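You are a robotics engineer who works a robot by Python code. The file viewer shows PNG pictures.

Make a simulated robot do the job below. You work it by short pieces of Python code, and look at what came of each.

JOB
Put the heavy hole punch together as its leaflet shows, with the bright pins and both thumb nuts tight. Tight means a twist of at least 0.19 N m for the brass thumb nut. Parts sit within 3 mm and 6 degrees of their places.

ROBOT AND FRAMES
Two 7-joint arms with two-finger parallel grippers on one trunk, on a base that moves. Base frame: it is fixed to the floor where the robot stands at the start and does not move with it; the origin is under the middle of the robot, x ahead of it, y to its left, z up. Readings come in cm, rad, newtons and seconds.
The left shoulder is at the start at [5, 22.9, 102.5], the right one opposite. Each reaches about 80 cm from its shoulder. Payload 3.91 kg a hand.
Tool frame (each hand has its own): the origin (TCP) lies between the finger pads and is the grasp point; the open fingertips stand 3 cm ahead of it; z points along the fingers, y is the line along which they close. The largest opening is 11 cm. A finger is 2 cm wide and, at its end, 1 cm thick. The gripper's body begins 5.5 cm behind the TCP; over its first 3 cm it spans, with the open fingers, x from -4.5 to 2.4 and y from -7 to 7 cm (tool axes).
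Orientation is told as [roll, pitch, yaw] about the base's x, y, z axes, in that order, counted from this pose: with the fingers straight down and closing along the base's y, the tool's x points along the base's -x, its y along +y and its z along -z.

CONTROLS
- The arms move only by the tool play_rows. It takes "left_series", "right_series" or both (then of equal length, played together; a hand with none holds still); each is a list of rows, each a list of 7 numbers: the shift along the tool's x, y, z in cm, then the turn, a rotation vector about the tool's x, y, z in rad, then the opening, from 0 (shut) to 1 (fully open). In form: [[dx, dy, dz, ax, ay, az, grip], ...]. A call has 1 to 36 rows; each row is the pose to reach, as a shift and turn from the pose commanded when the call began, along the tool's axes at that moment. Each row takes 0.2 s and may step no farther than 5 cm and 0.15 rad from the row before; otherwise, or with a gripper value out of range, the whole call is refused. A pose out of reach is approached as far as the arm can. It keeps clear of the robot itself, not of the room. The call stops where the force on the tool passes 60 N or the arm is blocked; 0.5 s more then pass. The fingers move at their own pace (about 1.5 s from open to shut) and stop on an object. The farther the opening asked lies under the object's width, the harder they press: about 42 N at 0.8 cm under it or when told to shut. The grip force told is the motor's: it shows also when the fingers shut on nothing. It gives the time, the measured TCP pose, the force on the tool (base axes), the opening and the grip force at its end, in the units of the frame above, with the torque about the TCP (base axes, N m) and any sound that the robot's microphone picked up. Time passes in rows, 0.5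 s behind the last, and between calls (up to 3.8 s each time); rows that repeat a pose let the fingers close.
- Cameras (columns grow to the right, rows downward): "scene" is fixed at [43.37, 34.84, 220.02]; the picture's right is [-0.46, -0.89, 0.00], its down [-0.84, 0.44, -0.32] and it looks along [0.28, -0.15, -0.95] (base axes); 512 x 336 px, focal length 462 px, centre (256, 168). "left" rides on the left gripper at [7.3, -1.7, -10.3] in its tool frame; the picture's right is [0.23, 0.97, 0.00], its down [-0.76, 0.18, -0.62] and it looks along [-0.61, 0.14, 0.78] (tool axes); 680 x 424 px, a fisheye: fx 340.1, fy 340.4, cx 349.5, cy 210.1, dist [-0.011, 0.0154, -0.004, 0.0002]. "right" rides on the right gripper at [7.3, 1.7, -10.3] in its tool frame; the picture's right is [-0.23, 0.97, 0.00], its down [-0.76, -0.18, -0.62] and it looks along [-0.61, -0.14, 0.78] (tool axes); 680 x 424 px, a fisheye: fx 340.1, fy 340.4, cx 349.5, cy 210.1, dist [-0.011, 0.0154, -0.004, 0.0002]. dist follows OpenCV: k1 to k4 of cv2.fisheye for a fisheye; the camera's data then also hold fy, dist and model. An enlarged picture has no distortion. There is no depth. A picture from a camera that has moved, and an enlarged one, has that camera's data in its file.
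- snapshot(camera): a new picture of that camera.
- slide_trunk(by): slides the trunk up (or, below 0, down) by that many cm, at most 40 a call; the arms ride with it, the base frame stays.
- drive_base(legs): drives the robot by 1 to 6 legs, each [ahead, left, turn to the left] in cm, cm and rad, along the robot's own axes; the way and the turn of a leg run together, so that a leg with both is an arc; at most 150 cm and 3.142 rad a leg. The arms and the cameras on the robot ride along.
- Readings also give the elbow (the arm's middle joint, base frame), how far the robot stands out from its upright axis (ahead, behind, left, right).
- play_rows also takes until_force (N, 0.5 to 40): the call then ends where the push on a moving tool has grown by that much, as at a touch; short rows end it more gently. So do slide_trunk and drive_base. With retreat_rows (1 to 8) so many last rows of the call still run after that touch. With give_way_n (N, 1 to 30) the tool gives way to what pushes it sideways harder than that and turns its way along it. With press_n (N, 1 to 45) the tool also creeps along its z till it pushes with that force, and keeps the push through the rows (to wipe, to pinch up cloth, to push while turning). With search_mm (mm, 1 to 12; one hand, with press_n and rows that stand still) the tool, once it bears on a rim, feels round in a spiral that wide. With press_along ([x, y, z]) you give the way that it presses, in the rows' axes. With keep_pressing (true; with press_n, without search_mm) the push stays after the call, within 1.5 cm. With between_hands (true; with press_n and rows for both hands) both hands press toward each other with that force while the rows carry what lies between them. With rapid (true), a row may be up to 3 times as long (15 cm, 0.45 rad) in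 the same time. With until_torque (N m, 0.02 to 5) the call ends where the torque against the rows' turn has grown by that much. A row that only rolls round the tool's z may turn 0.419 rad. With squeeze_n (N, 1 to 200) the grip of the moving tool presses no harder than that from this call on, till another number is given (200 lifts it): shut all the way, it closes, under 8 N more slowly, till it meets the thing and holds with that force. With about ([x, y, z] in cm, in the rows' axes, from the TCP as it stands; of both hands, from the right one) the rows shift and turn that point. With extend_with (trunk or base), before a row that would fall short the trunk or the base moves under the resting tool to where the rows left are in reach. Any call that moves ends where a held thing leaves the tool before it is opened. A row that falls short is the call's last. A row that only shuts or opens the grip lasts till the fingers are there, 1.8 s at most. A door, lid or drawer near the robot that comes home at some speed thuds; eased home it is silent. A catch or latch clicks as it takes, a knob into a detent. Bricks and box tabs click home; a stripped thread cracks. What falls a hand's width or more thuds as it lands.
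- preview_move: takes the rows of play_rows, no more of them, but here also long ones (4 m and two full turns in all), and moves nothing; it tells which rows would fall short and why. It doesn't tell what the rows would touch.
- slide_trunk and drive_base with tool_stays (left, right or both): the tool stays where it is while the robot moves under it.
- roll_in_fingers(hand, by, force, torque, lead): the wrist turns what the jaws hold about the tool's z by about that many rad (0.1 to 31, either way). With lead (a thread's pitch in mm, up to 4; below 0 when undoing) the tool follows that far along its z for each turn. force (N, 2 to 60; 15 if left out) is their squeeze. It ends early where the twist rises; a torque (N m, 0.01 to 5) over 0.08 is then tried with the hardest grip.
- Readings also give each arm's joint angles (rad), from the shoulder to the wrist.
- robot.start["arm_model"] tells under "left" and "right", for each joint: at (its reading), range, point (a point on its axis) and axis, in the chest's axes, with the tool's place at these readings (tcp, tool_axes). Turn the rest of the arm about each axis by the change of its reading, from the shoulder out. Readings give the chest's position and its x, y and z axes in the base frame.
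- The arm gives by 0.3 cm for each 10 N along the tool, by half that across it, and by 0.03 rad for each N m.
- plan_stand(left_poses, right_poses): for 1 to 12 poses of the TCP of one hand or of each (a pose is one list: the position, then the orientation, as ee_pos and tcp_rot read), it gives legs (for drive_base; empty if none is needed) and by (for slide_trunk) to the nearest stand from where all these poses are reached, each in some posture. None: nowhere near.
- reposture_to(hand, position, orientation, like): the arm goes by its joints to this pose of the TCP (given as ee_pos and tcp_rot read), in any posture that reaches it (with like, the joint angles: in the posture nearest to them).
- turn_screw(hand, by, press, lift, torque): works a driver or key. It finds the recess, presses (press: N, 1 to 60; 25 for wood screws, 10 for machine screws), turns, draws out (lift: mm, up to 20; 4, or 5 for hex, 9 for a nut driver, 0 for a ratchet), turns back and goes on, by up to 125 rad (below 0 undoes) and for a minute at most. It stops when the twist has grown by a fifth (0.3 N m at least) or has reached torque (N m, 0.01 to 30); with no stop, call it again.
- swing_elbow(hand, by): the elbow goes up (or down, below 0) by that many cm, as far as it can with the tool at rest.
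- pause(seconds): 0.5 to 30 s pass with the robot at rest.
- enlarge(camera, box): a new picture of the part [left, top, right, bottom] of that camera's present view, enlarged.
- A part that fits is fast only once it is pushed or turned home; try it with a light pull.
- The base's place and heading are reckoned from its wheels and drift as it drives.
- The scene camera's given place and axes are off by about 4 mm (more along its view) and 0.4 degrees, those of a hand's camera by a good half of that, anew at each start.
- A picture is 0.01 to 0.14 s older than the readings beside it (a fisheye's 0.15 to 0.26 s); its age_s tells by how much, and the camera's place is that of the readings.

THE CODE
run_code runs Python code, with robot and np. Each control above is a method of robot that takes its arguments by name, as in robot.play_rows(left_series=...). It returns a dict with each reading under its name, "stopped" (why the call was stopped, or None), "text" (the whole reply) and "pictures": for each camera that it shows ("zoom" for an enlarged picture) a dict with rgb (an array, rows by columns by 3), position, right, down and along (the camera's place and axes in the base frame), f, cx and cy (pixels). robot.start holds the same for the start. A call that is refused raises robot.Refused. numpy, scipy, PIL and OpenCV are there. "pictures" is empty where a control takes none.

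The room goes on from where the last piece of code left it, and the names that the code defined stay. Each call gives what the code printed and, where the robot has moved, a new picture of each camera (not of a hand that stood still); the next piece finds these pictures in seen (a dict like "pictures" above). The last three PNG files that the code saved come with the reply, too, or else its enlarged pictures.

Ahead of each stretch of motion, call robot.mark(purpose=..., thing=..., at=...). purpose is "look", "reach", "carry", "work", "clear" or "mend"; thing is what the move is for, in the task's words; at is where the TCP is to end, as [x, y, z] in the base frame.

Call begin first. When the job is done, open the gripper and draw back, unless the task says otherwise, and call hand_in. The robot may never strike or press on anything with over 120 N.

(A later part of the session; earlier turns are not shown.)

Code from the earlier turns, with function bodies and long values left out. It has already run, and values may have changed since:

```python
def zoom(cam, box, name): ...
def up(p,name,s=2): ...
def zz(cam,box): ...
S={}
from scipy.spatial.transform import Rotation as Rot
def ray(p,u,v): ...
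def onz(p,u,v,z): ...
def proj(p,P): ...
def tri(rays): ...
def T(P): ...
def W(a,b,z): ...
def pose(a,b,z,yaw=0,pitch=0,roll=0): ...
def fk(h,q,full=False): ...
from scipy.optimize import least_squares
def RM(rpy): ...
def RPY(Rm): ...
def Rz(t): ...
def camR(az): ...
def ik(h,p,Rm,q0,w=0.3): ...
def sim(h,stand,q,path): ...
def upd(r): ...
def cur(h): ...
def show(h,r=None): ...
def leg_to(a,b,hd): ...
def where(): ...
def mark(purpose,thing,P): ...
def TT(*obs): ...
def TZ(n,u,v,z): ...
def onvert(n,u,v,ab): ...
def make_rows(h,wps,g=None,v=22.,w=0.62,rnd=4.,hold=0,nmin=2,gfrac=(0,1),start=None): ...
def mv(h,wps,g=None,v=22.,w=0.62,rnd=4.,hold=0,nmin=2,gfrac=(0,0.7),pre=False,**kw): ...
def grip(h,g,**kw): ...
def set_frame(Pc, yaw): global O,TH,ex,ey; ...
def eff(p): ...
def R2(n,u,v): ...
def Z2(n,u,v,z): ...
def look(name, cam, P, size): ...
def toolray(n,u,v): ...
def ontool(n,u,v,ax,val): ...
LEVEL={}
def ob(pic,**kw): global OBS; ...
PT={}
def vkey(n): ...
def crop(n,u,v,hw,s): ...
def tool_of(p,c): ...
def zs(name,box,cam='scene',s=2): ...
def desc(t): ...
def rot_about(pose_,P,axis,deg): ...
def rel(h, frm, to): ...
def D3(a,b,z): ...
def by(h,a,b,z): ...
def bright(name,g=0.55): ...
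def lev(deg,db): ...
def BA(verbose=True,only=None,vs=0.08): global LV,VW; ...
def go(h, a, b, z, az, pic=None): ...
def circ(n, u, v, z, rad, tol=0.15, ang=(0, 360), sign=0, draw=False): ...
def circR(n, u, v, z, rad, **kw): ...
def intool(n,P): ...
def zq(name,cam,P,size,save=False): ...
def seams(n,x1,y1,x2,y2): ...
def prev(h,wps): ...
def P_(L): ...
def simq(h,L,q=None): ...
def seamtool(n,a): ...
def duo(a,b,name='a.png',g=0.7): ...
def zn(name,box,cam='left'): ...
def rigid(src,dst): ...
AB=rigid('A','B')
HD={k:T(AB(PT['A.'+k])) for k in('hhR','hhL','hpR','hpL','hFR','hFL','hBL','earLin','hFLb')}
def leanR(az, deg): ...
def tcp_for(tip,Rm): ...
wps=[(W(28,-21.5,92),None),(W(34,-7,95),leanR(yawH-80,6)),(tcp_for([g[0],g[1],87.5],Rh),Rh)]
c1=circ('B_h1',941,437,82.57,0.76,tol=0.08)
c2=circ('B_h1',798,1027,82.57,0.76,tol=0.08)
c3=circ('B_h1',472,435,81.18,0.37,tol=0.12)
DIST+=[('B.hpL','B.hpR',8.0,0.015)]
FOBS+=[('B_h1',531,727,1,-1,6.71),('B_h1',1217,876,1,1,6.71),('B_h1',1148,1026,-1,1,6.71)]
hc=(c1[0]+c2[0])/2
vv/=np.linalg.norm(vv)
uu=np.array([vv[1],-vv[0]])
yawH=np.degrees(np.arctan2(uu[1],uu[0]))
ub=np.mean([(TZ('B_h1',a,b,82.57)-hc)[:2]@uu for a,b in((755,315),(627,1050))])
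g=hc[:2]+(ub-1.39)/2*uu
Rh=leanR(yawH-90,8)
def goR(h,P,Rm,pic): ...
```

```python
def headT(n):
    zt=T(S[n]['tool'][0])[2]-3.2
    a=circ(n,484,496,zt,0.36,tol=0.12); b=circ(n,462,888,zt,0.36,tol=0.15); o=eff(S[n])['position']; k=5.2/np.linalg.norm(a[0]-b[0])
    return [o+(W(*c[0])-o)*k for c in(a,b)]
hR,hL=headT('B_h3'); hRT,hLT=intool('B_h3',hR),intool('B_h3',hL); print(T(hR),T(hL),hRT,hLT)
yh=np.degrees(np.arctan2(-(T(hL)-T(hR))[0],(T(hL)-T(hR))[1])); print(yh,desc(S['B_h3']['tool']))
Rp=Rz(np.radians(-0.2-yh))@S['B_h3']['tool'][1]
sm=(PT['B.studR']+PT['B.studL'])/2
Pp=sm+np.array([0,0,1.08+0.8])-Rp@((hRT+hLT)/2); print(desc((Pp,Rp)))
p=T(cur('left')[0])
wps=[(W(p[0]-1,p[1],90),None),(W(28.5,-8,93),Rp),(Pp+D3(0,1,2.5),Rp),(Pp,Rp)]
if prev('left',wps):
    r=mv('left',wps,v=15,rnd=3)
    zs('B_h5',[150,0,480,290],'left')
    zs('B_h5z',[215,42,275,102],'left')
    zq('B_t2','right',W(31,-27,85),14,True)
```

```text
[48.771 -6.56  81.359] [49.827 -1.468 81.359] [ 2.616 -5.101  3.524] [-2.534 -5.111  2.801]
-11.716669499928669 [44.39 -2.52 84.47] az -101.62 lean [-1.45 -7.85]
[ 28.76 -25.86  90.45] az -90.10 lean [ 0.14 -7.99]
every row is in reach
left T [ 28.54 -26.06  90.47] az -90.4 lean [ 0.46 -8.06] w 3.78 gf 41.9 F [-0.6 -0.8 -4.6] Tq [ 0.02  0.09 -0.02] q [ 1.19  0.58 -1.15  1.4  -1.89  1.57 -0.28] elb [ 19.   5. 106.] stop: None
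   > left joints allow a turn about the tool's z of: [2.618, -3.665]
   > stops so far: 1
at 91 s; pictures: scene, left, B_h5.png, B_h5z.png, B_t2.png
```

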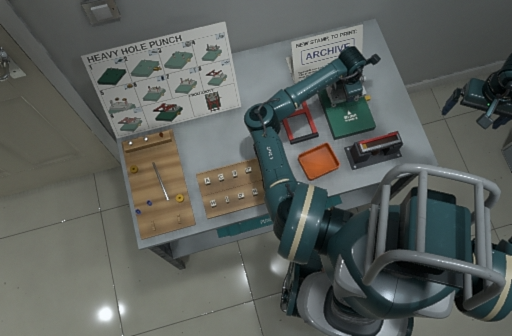

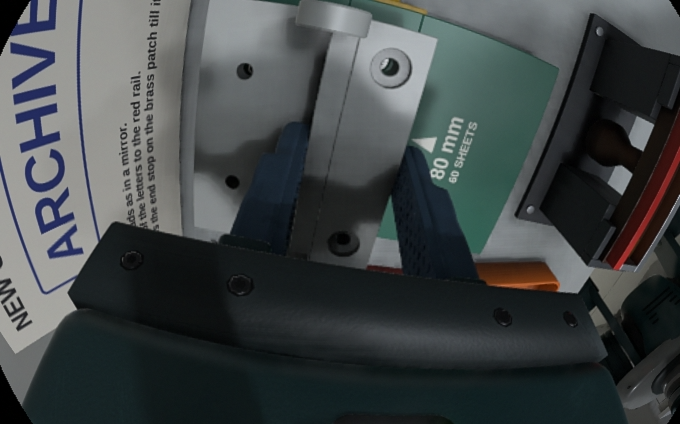

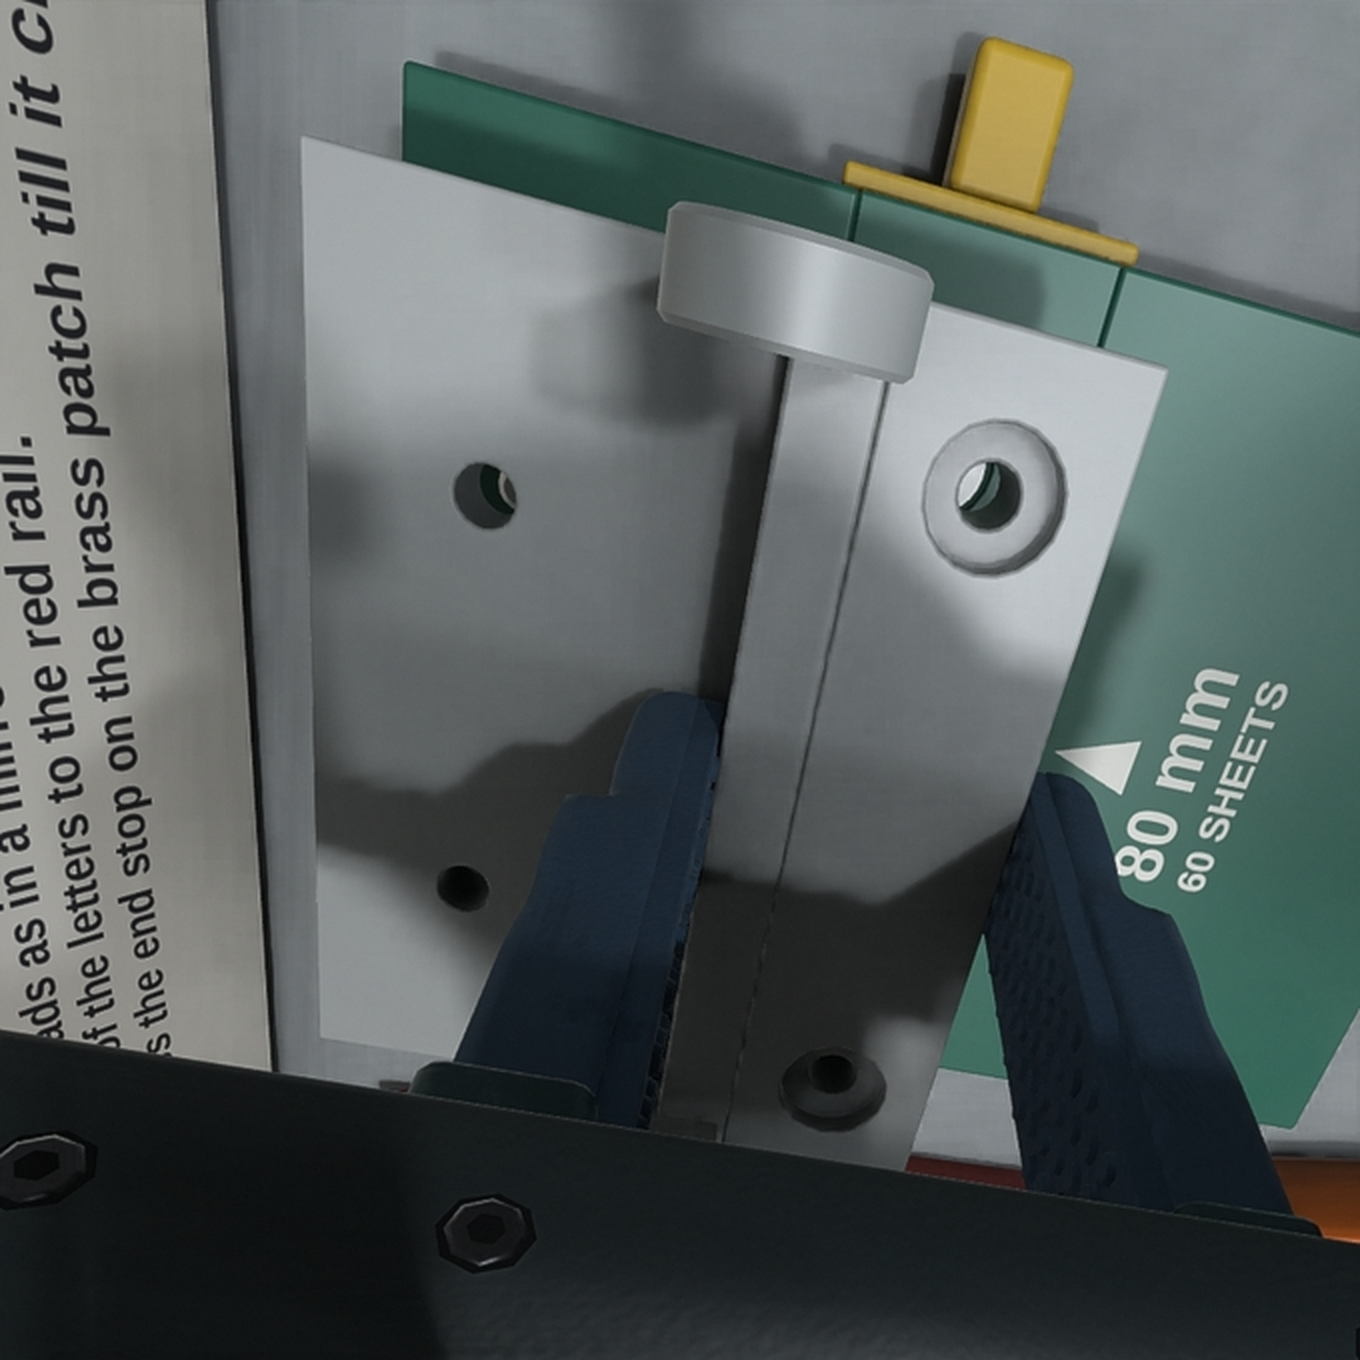

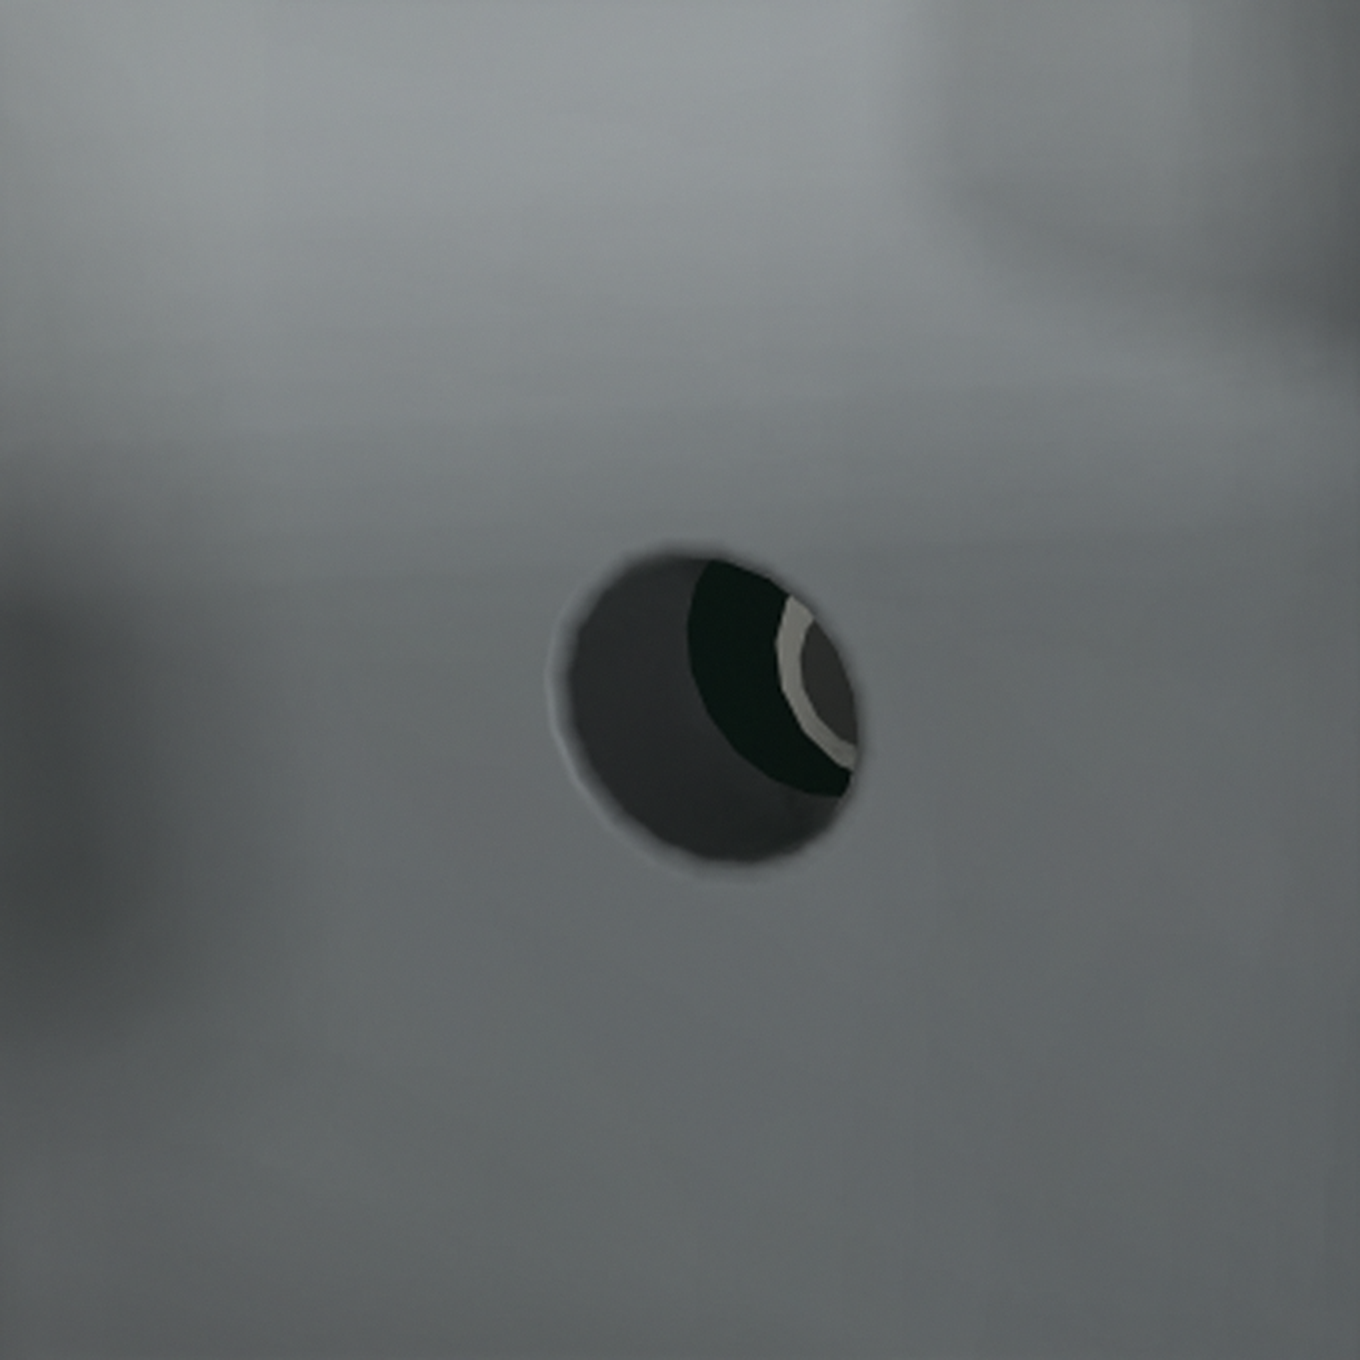

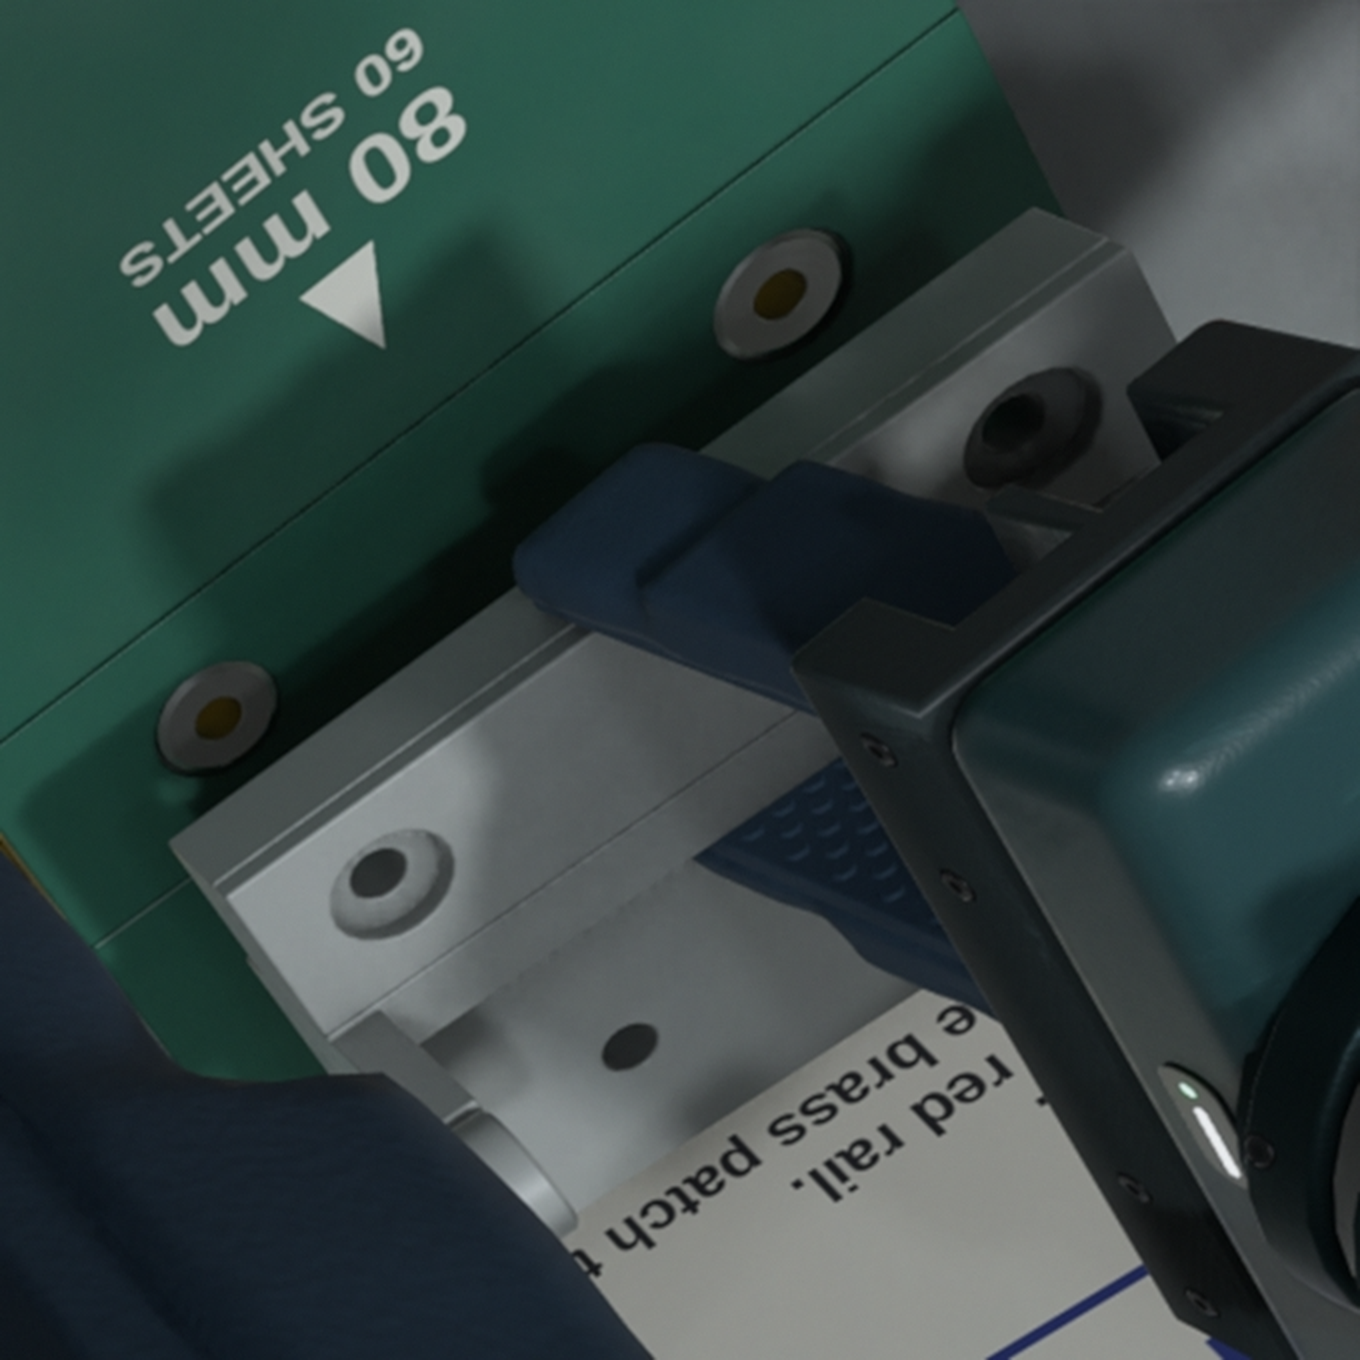

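```python
def pnp(n,obs,model=None):
    # shift and yaw of the mapped points as this picture sees them; returns a function mapping map points to the picture's frame
    Ps=np.array([PT[k] if model is None else model[k] for k in obs]); c=Ps.mean(0); rr=[R2(*(v if len(v)==3 else (n,)+tuple(v))) for v in obs.values()]
    def tf(x,P): return c+x[:3]+Rz(x[3])@(P-c)
    s=least_squares(lambda x:np.concatenate([np.cross(tf(x,P)-o,d) for P,(o,d) in zip(Ps,rr)]),np.zeros(4))
    print('pnp shift',(T(c+s.x[:3])-T(c)).round(3),'yaw',np.degrees(s.x[3]).round(2),'res',np.abs(s.fun).max().round(3))
    return lambda P: tf(s.x,P)
f=pnp('B_h5',{'B.BR':(404,60),'B.seamBR':(858,189),'B.seamFR':(1123,266),'B.tip':(1054,753),'B.FL':(1293,1129)})
sR,sL=T(f(PT['B.studR'])),T(f(PT['B.studL'])); hR,hL=[T(x) for x in headT('B_h5')]; print(sR,sL,hR,hL)
E=np.array([TZ('B_h5z',a,b,sR[2]) for a,b in((815,619),(801,660),(815,715),(857,746))])
s=least_squares(lambda x:np.hypot(E[:,0]-x[0],E[:,1]-x[1])-0.2,sR[:2]); print('stud by its arc',s.x,s.fun)
print(desc(S['B_h5']['tool']))
e1=TZ('B_h5',302,136,hR[2]);e2=TZ('B_h5',321,1038,hR[2]); b1=TZ('B_h5',404,60,83);b2=TZ('B_h5',1358,332,83)
print('head yaw',np.degrees(np.arctan2(-(e2-e1)[0],(e2-e1)[1])),'base yaw',np.degrees(np.arctan2((b1-b2)[1],(b1-b2)[0])))
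```

```text
pnp shift [-0.007  0.026  0.078] yaw -0.2 res 0.036
[ 33.861 -28.946  85.532] [ 33.894 -23.742  85.542] [ 33.791 -29.034  87.417] [ 33.824 -23.834  87.417]
stud by its arc [ 33.845 -28.894] [-0.    -0.003  0.005 -0.003]
[ 28.69 -25.92  90.49] az -90.35 lean [ 0.43 -8.07]
head yaw -0.2642595137855826 base yaw -0.1238523711186923
at 91 s; pictures: none, as the robot has not moved
```

```python
r=mv('left',[by('left',0.06,0.11,-0.3),by('left',0.06,0.11,-3.7)],v=2,rnd=0.1,until_force=5)
zn('B_h6',[150,0,480,290]); zq('B_t2','right',W(31,-27,85),14); duo('B_h6','B_t2',g=0.8)
```

```text
left T [ 28.81 -25.88  89.67] az -90.5 lean [ 0.74 -8.  ] w 3.78 gf 42.1 F [-0.7  1.5 -3.8] Tq [ 0.01  0.09 -0.01] q [ 1.18  0.58 -1.15  1.39 -1.9   1.56 -0.28] elb [ 18.   5. 106.] stop: stopped in row 5 (left hand): the force on the tool changed by as much as was asked; the commanded pose now lies on the row's line, as far along as the tool got
   > left joints allow a turn about the tool's z of: [2.618, -3.665]
   > stops so far: 1
   > stopped in row 5 (left hand): the force on the tool changed by as much as was asked; the commanded pose now lies on the row's line, as far along as the tool got
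at 92 s; pictures: scene, left, a.png
```

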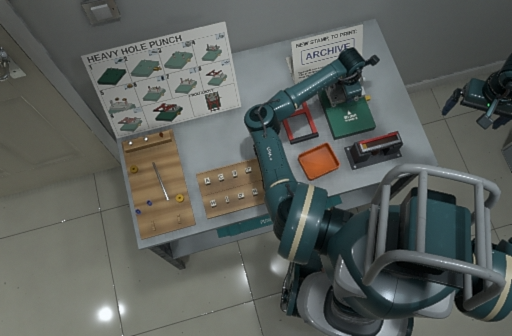

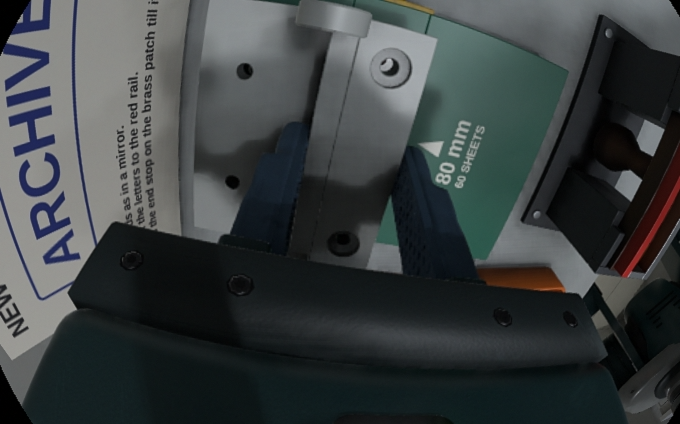

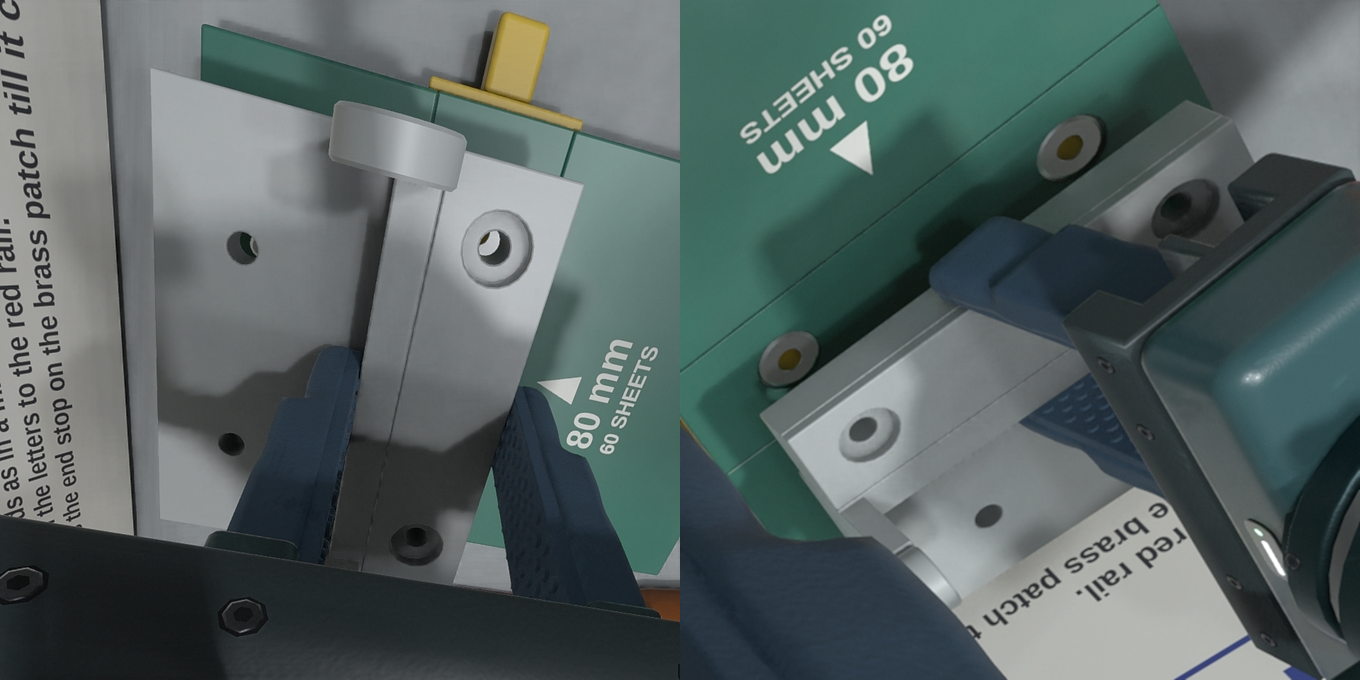

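```python
zs('B_h5z',[228,55,262,89],'left'); bright('B_h5z',0.6)
f=pnp('B_h6',{'B.BR':(404,47),'B.seamBR':(876,182),'B.seamFR':(1151,263),'B.tip':(1072,765),'B.FL':(1314,1148)})
sR,sL=T(f(PT['B.studR'])),T(f(PT['B.studL'])); hR,hL=[T(x) for x in headT('B_h6')]; print(sR,sL,hR,hL)
```

```text
pnp shift [-0.039  0.14  -0.017] yaw -0.33 res 0.042
[ 33.829 -28.847  85.437] [ 33.874 -23.643  85.447] [ 33.943 -28.874  86.725] [ 33.986 -23.674  86.725]
at 92 s; pictures: B_h5z.png
```

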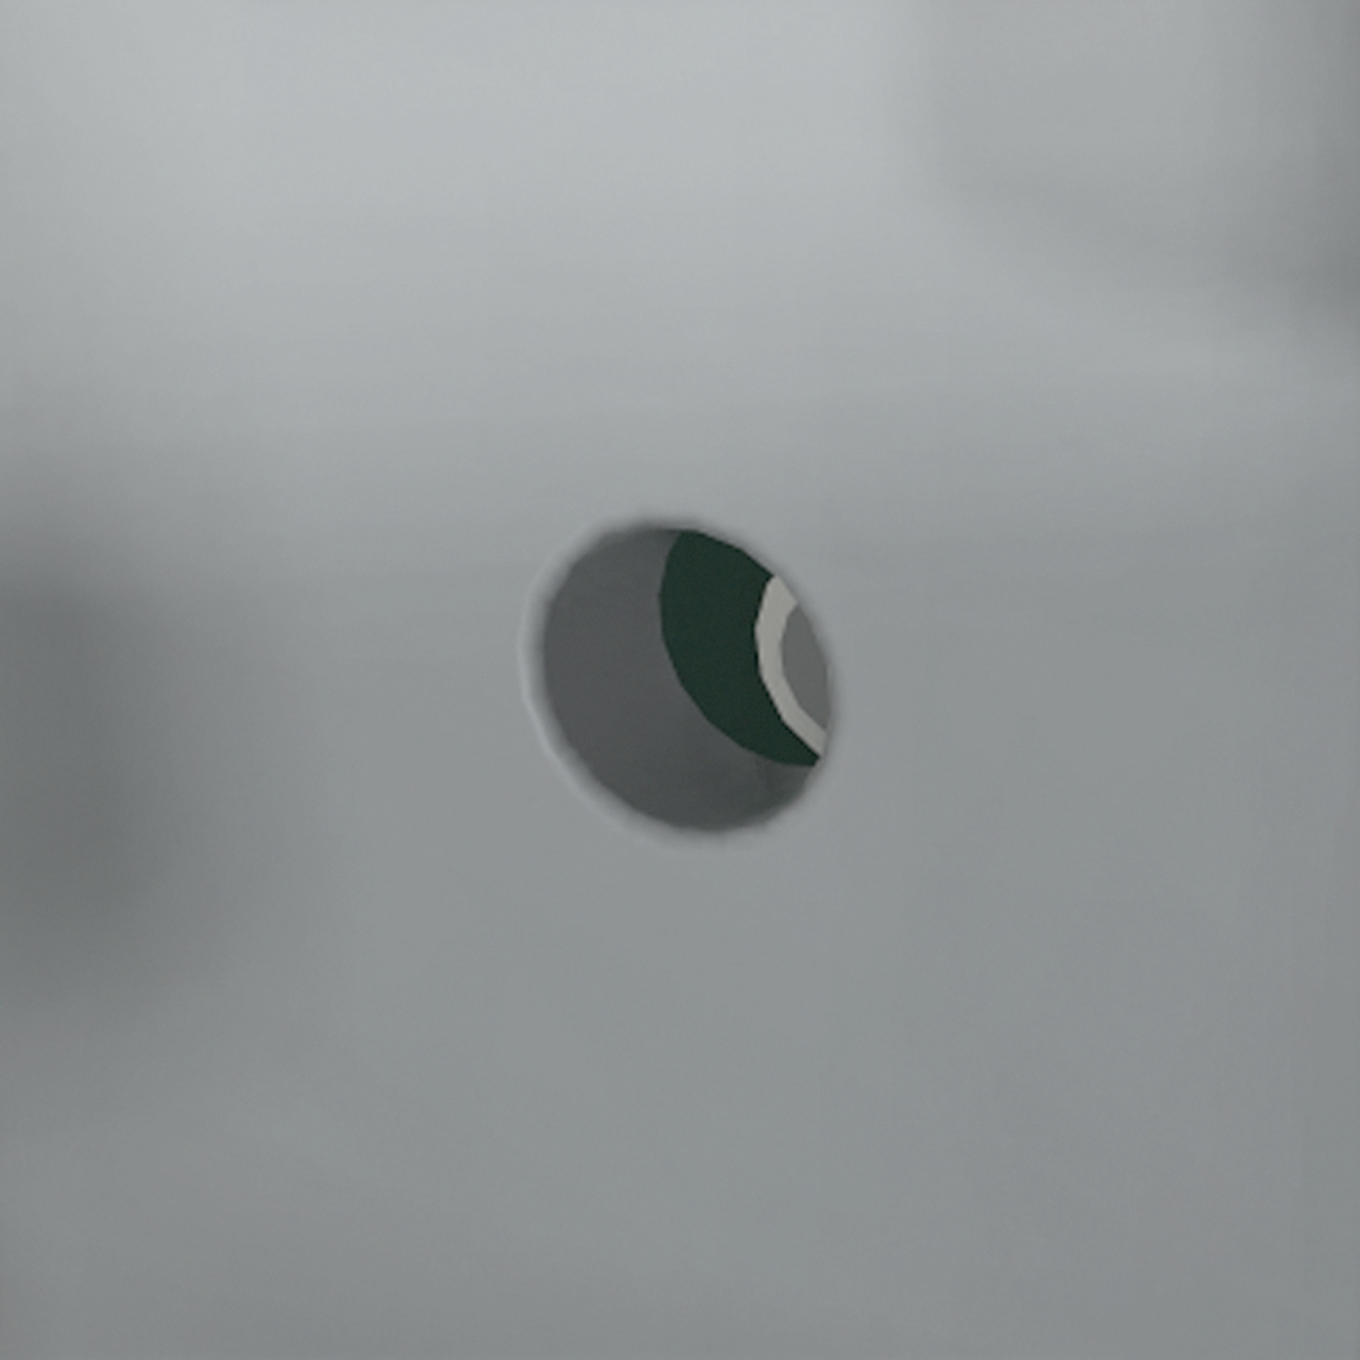

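```python
def arc(n,pts,z,rad,c0):
    E=np.array([TZ(n,a,b,z) for a,b in pts]); return least_squares(lambda x:np.hypot(E[:,0]-x[0],E[:,1]-x[1])-rad,c0[:2]).x
cs=arc('B_h5z',((797,601),(781,645),(796,698),(829,730)),85.55,0.2,sR); ch=arc('B_h5z',((681,532),(660,597),(668,655),(705,717),(765,757),(815,767)),85.62,0.35,hR); dd=cs-ch; print(cs,ch,dd)
r=mv('left',[by('left',dd[0],dd[1],0.03),by('left',dd[0],dd[1],-0.4),by('left',dd[0],dd[1],-2.9)],v=1.2,rnd=0.03,until_force=5)
zn('B_h6',[150,0,480,290]); zq('B_t2','right',W(31,-27,85),14); duo('B_h6','B_t2',g=0.8)
```

```text
[ 33.808 -28.819] [ 33.961 -28.878] [-0.153  0.06 ]
left T [ 28.62 -25.75  87.27] az -90.3 lean [ 0.41 -7.94] w 3.78 gf 42.0 F [ 1.2  0.3 -2.4] Tq [-0.08  0.06 -0.03] q [ 1.14  0.58 -1.17  1.37 -1.92  1.51 -0.29] elb [ 18.   5. 105.] stop: stopped in row 15 (left hand): the force on the tool changed by as much as was asked; the commanded pose now lies on the row's line, as far along as the tool got
   > left joints allow a turn about the tool's z of: [2.618, -3.665]
   > stops so far: 1
   > stopped in row 15 (left hand): the force on the tool changed by as much as was asked; the commanded pose now lies on the row's line, as far along as the tool got
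at 96 s; pictures: scene, left, a.png
```

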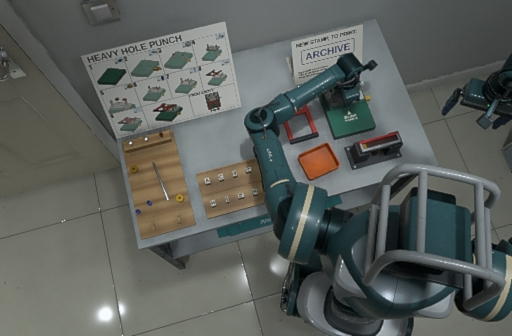

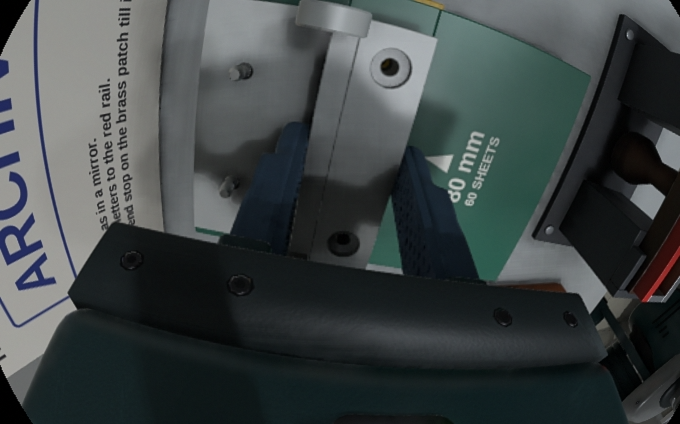

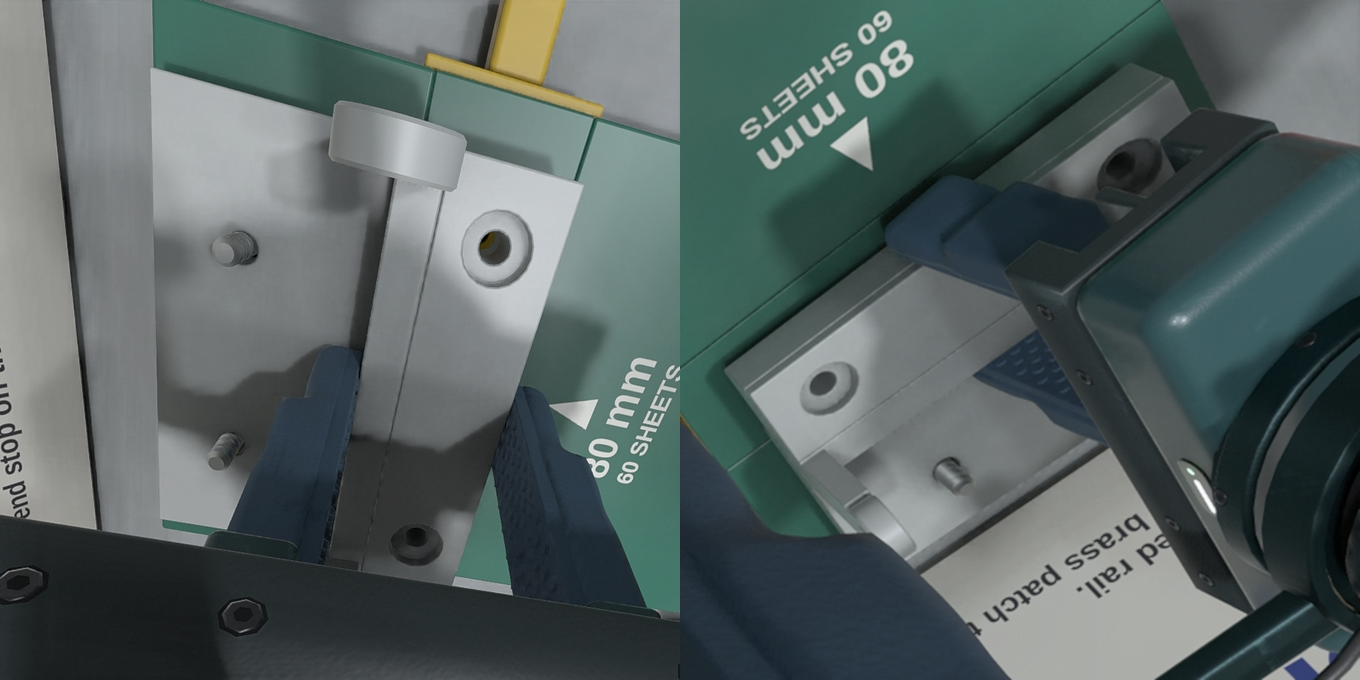

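```python
mark('clear','head block',W(28,-24,96))
r=grip('left',5.2)
L_=[(28.3,-25.3,96,-88),(28,5,97,-75),(24.5,43,93,-60),(24.3,45.2,87,-60)]
simq('left',L_)
if prev('left',P_(L_)):
    mark('reach','thumb nut',W(24.3,45.2,83.8))
    r=mv('left',P_(L_),v=23,rnd=2.5,g=4.4,gfrac=(0.3,0.8))
    zs('B_n1',[285,70,425,210],'left')
    zq('B_t2','right',W(31,-27,85),14,True)
```

```text
left T [ 28.63 -25.77  87.29] az -90.3 lean [ 0.41 -8.  ] w 5.15 gf 0.0 F [ 0.3 -0.8  0.3] Tq [0.01 0.01 0.02] q [ 1.14  0.58 -1.17  1.37 -1.92  1.51 -0.29] elb [ 18.   5. 105.] stop: None
   > left joints allow a turn about the tool's z of: [2.618, -3.665]
   > stops so far: 1
(28.3, -25.3, 96, -88) [ 1.32  0.53 -1.16  1.35 -1.85  1.79 -0.22] err 0.00 elbow [ 19.   3. 109.] d 50.1
(28, 5, 97, -75) [ 1.09  1.46 -1.03  1.88 -1.6   1.65 -0.33] err 0.00 elbow [ 10.  29. 114.] d 39.2
(24.5, 43, 93, -60) [ 1.1   1.99 -1.51  1.25 -1.26  1.28 -1.25] err 0.00 elbow [ -3.  35. 120.] d 51.8
(24.3, 45.2, 87, -60) [ 1.15  1.9  -1.74  1.11 -1.16  1.13 -1.37] err 0.00 elbow [ -1.  35. 118.] d 54.0
every row is in reach
left T [23.88 45.22 86.96] az -59.6 lean [-0.04 -0.16] w 4.55 gf 0.1 F [0.4 0.5 0.9] Tq [-0.01 -0.01  0.  ] q [ 1.08  1.91 -1.72  1.13 -1.12  1.1  -1.36] elb [ -1.  35. 119.] stop: None
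   > left joints allow a turn about the tool's z of: [1.571, -4.538]
   > stops so far: 1
at 101 s; pictures: scene, left, B_n1.png, B_t2.png
```

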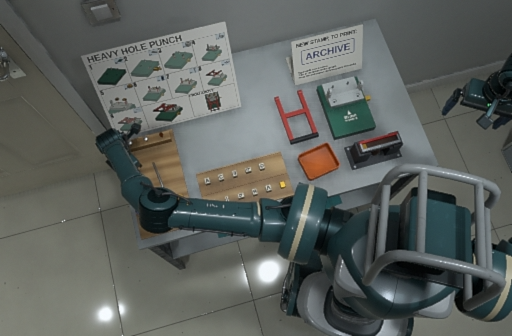

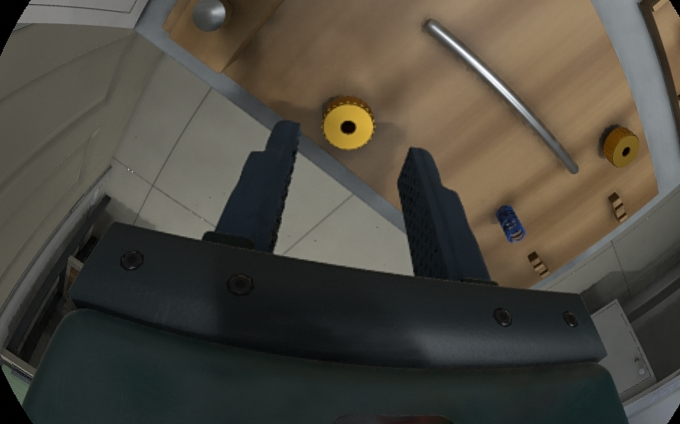

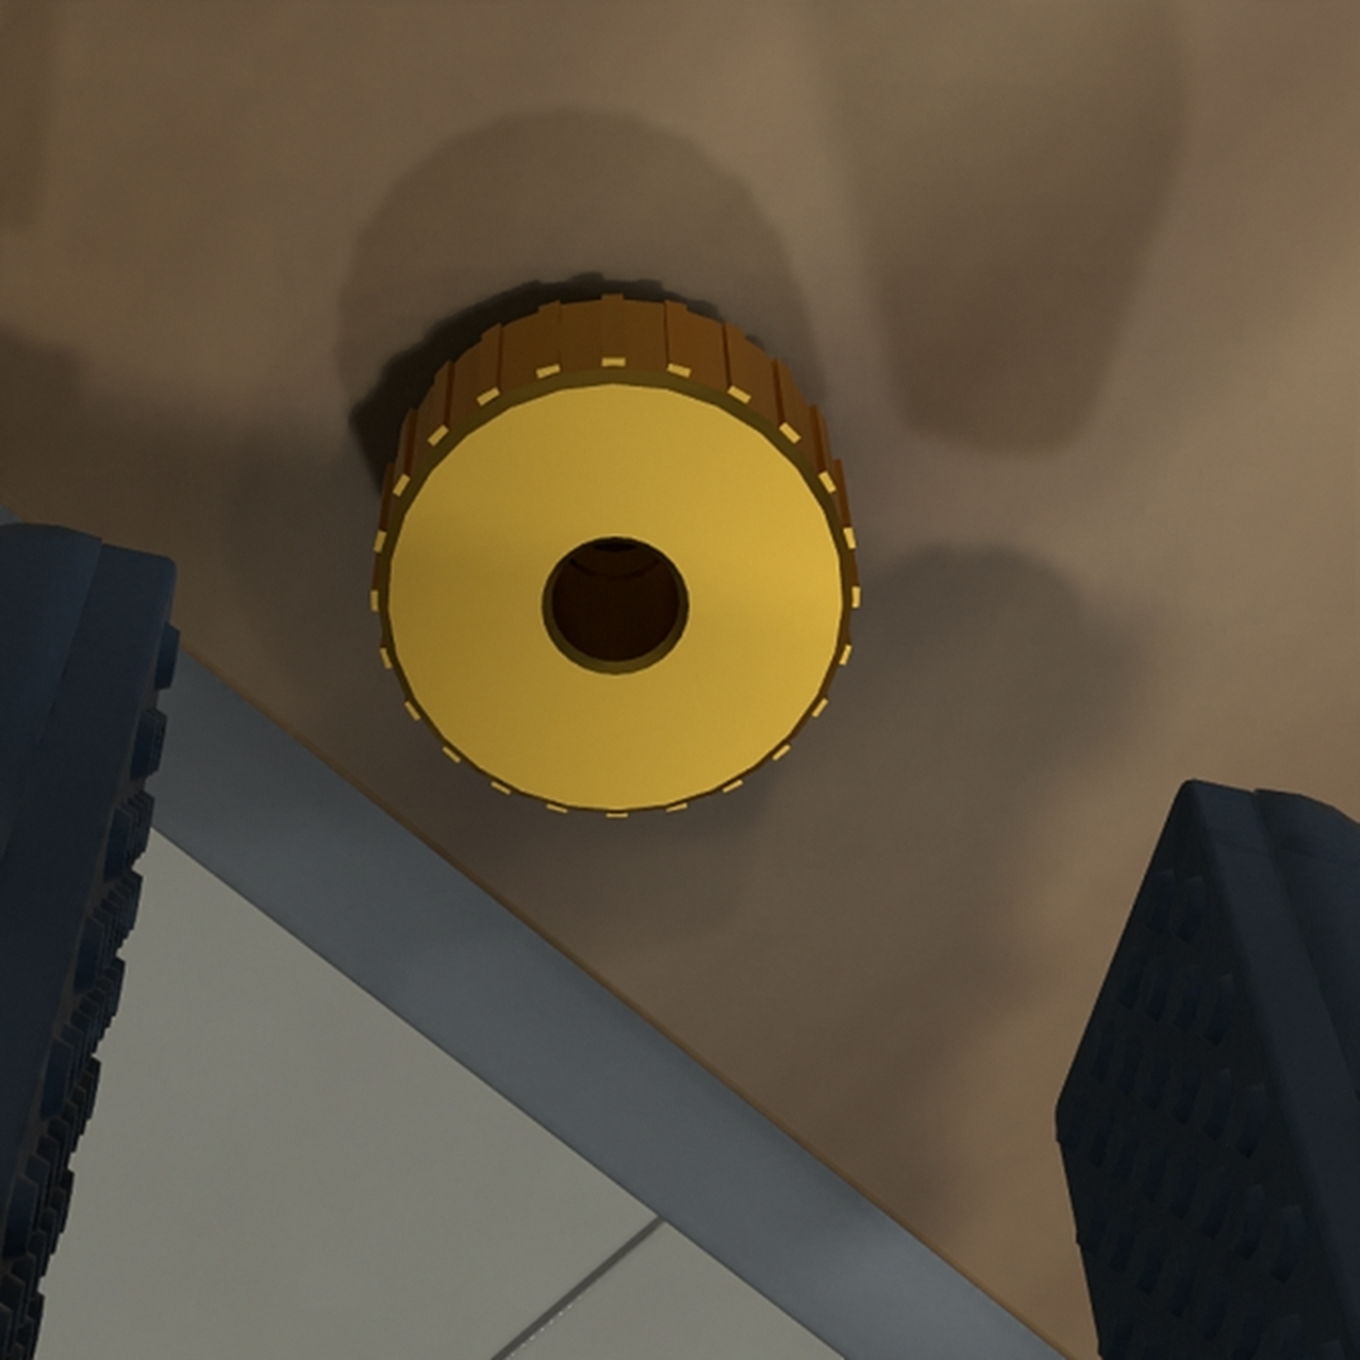

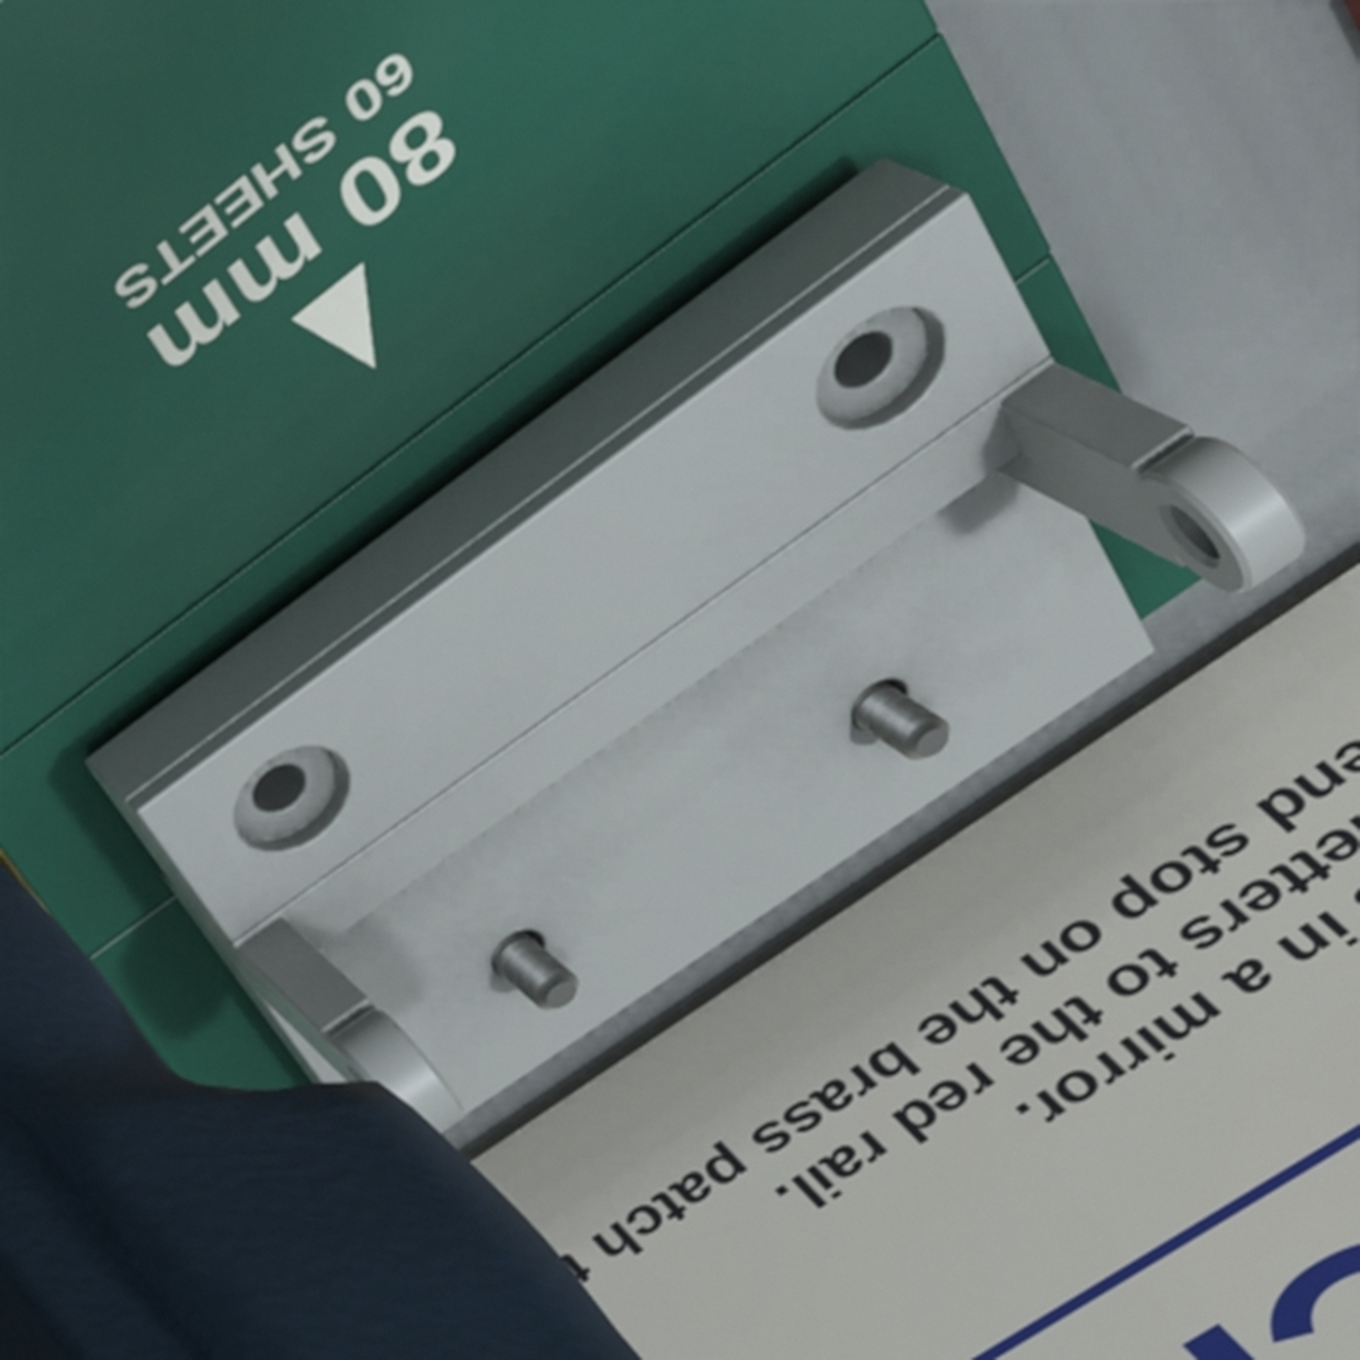

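```python
S['B_r9']=S['B_t2']
ob('B_r9',studR=(560,993),studL=(931,741),tip=(375,369),seamFL=(941,33),seamBL=(1050,256),PR=(292,798),PL=(880,367),HFR=(139,808),HFL=(968,192),HBL=(1155,651),EarLin=(1193,535))
for z in (81.6,81.8,82.0): print(circ('B_n1',615,603,z,1.25,tol=0.08,sign=-1),circ('B_n1',615,605,z,0.4,tol=0.1,sign=1))
tp=TZ('B_n1',613,358,81.7); print(onvert('B_n1',613,294,tp))
print(TT(('B_n1',615.5,606),('b1',239,552)),desc(S['B_n1']['tool']))
zn('B_ax1',[410,5,650,190]); up(S['B_ax1'],'B_ax1.png')
c=circ('B_n1',615,603,81.8,1.25,tol=0.08,sign=-1)[0]
r=mv('left',[go('left',c[0],c[1],85.3,-60,'B_n1'),go('left',c[0],c[1],83.85,-60,'B_n1')],g=3.6,v=5,rnd=0.5,until_force=4)
zs('B_n2',[295,105,415,225],'left')
```

```text
(array([24.172, 45.228, 81.6  ]), 1.216, 0.0031, (615.4, 606.9)) (array([24.172, 45.228, 81.6  ]), 0.3948, 0.0011, (615.4, 606.9))
(array([24.236, 45.161, 81.8  ]), 1.2002, 0.0031, (615.4, 606.9)) (array([24.235, 45.161, 81.8  ]), 0.3897, 0.0011, (615.4, 606.9))
(array([24.299, 45.094, 82.   ]), 1.1843, 0.003, (615.4, 606.9)) (array([24.299, 45.094, 82.   ]), 0.3845, 0.0011, (615.4, 606.9))
(np.float64(80.77770638817502), 0.0017597992279916983)
(array([24.297, 45.075, 81.991]), array([0.02, 0.02])) [24.01 45.21 87.1 ] az -59.52 lean [-0.06 -0.22]
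left T [24.01 45.24 83.88] az -60.2 lean [0.08 0.31] w 3.62 gf 0.1 F [0.5 0.7 2.1] Tq [-0.01  0.04 -0.03] q [ 1.09  1.85 -1.83  1.09 -1.06  1.01 -1.4 ] elb [  0.  34. 118.] stop: None
   > left joints allow a turn about the tool's z of: [1.571, -4.538]
   > stops so far: 1
at 103 s; pictures: scene, left, B_ax1.png, B_n2.png
```

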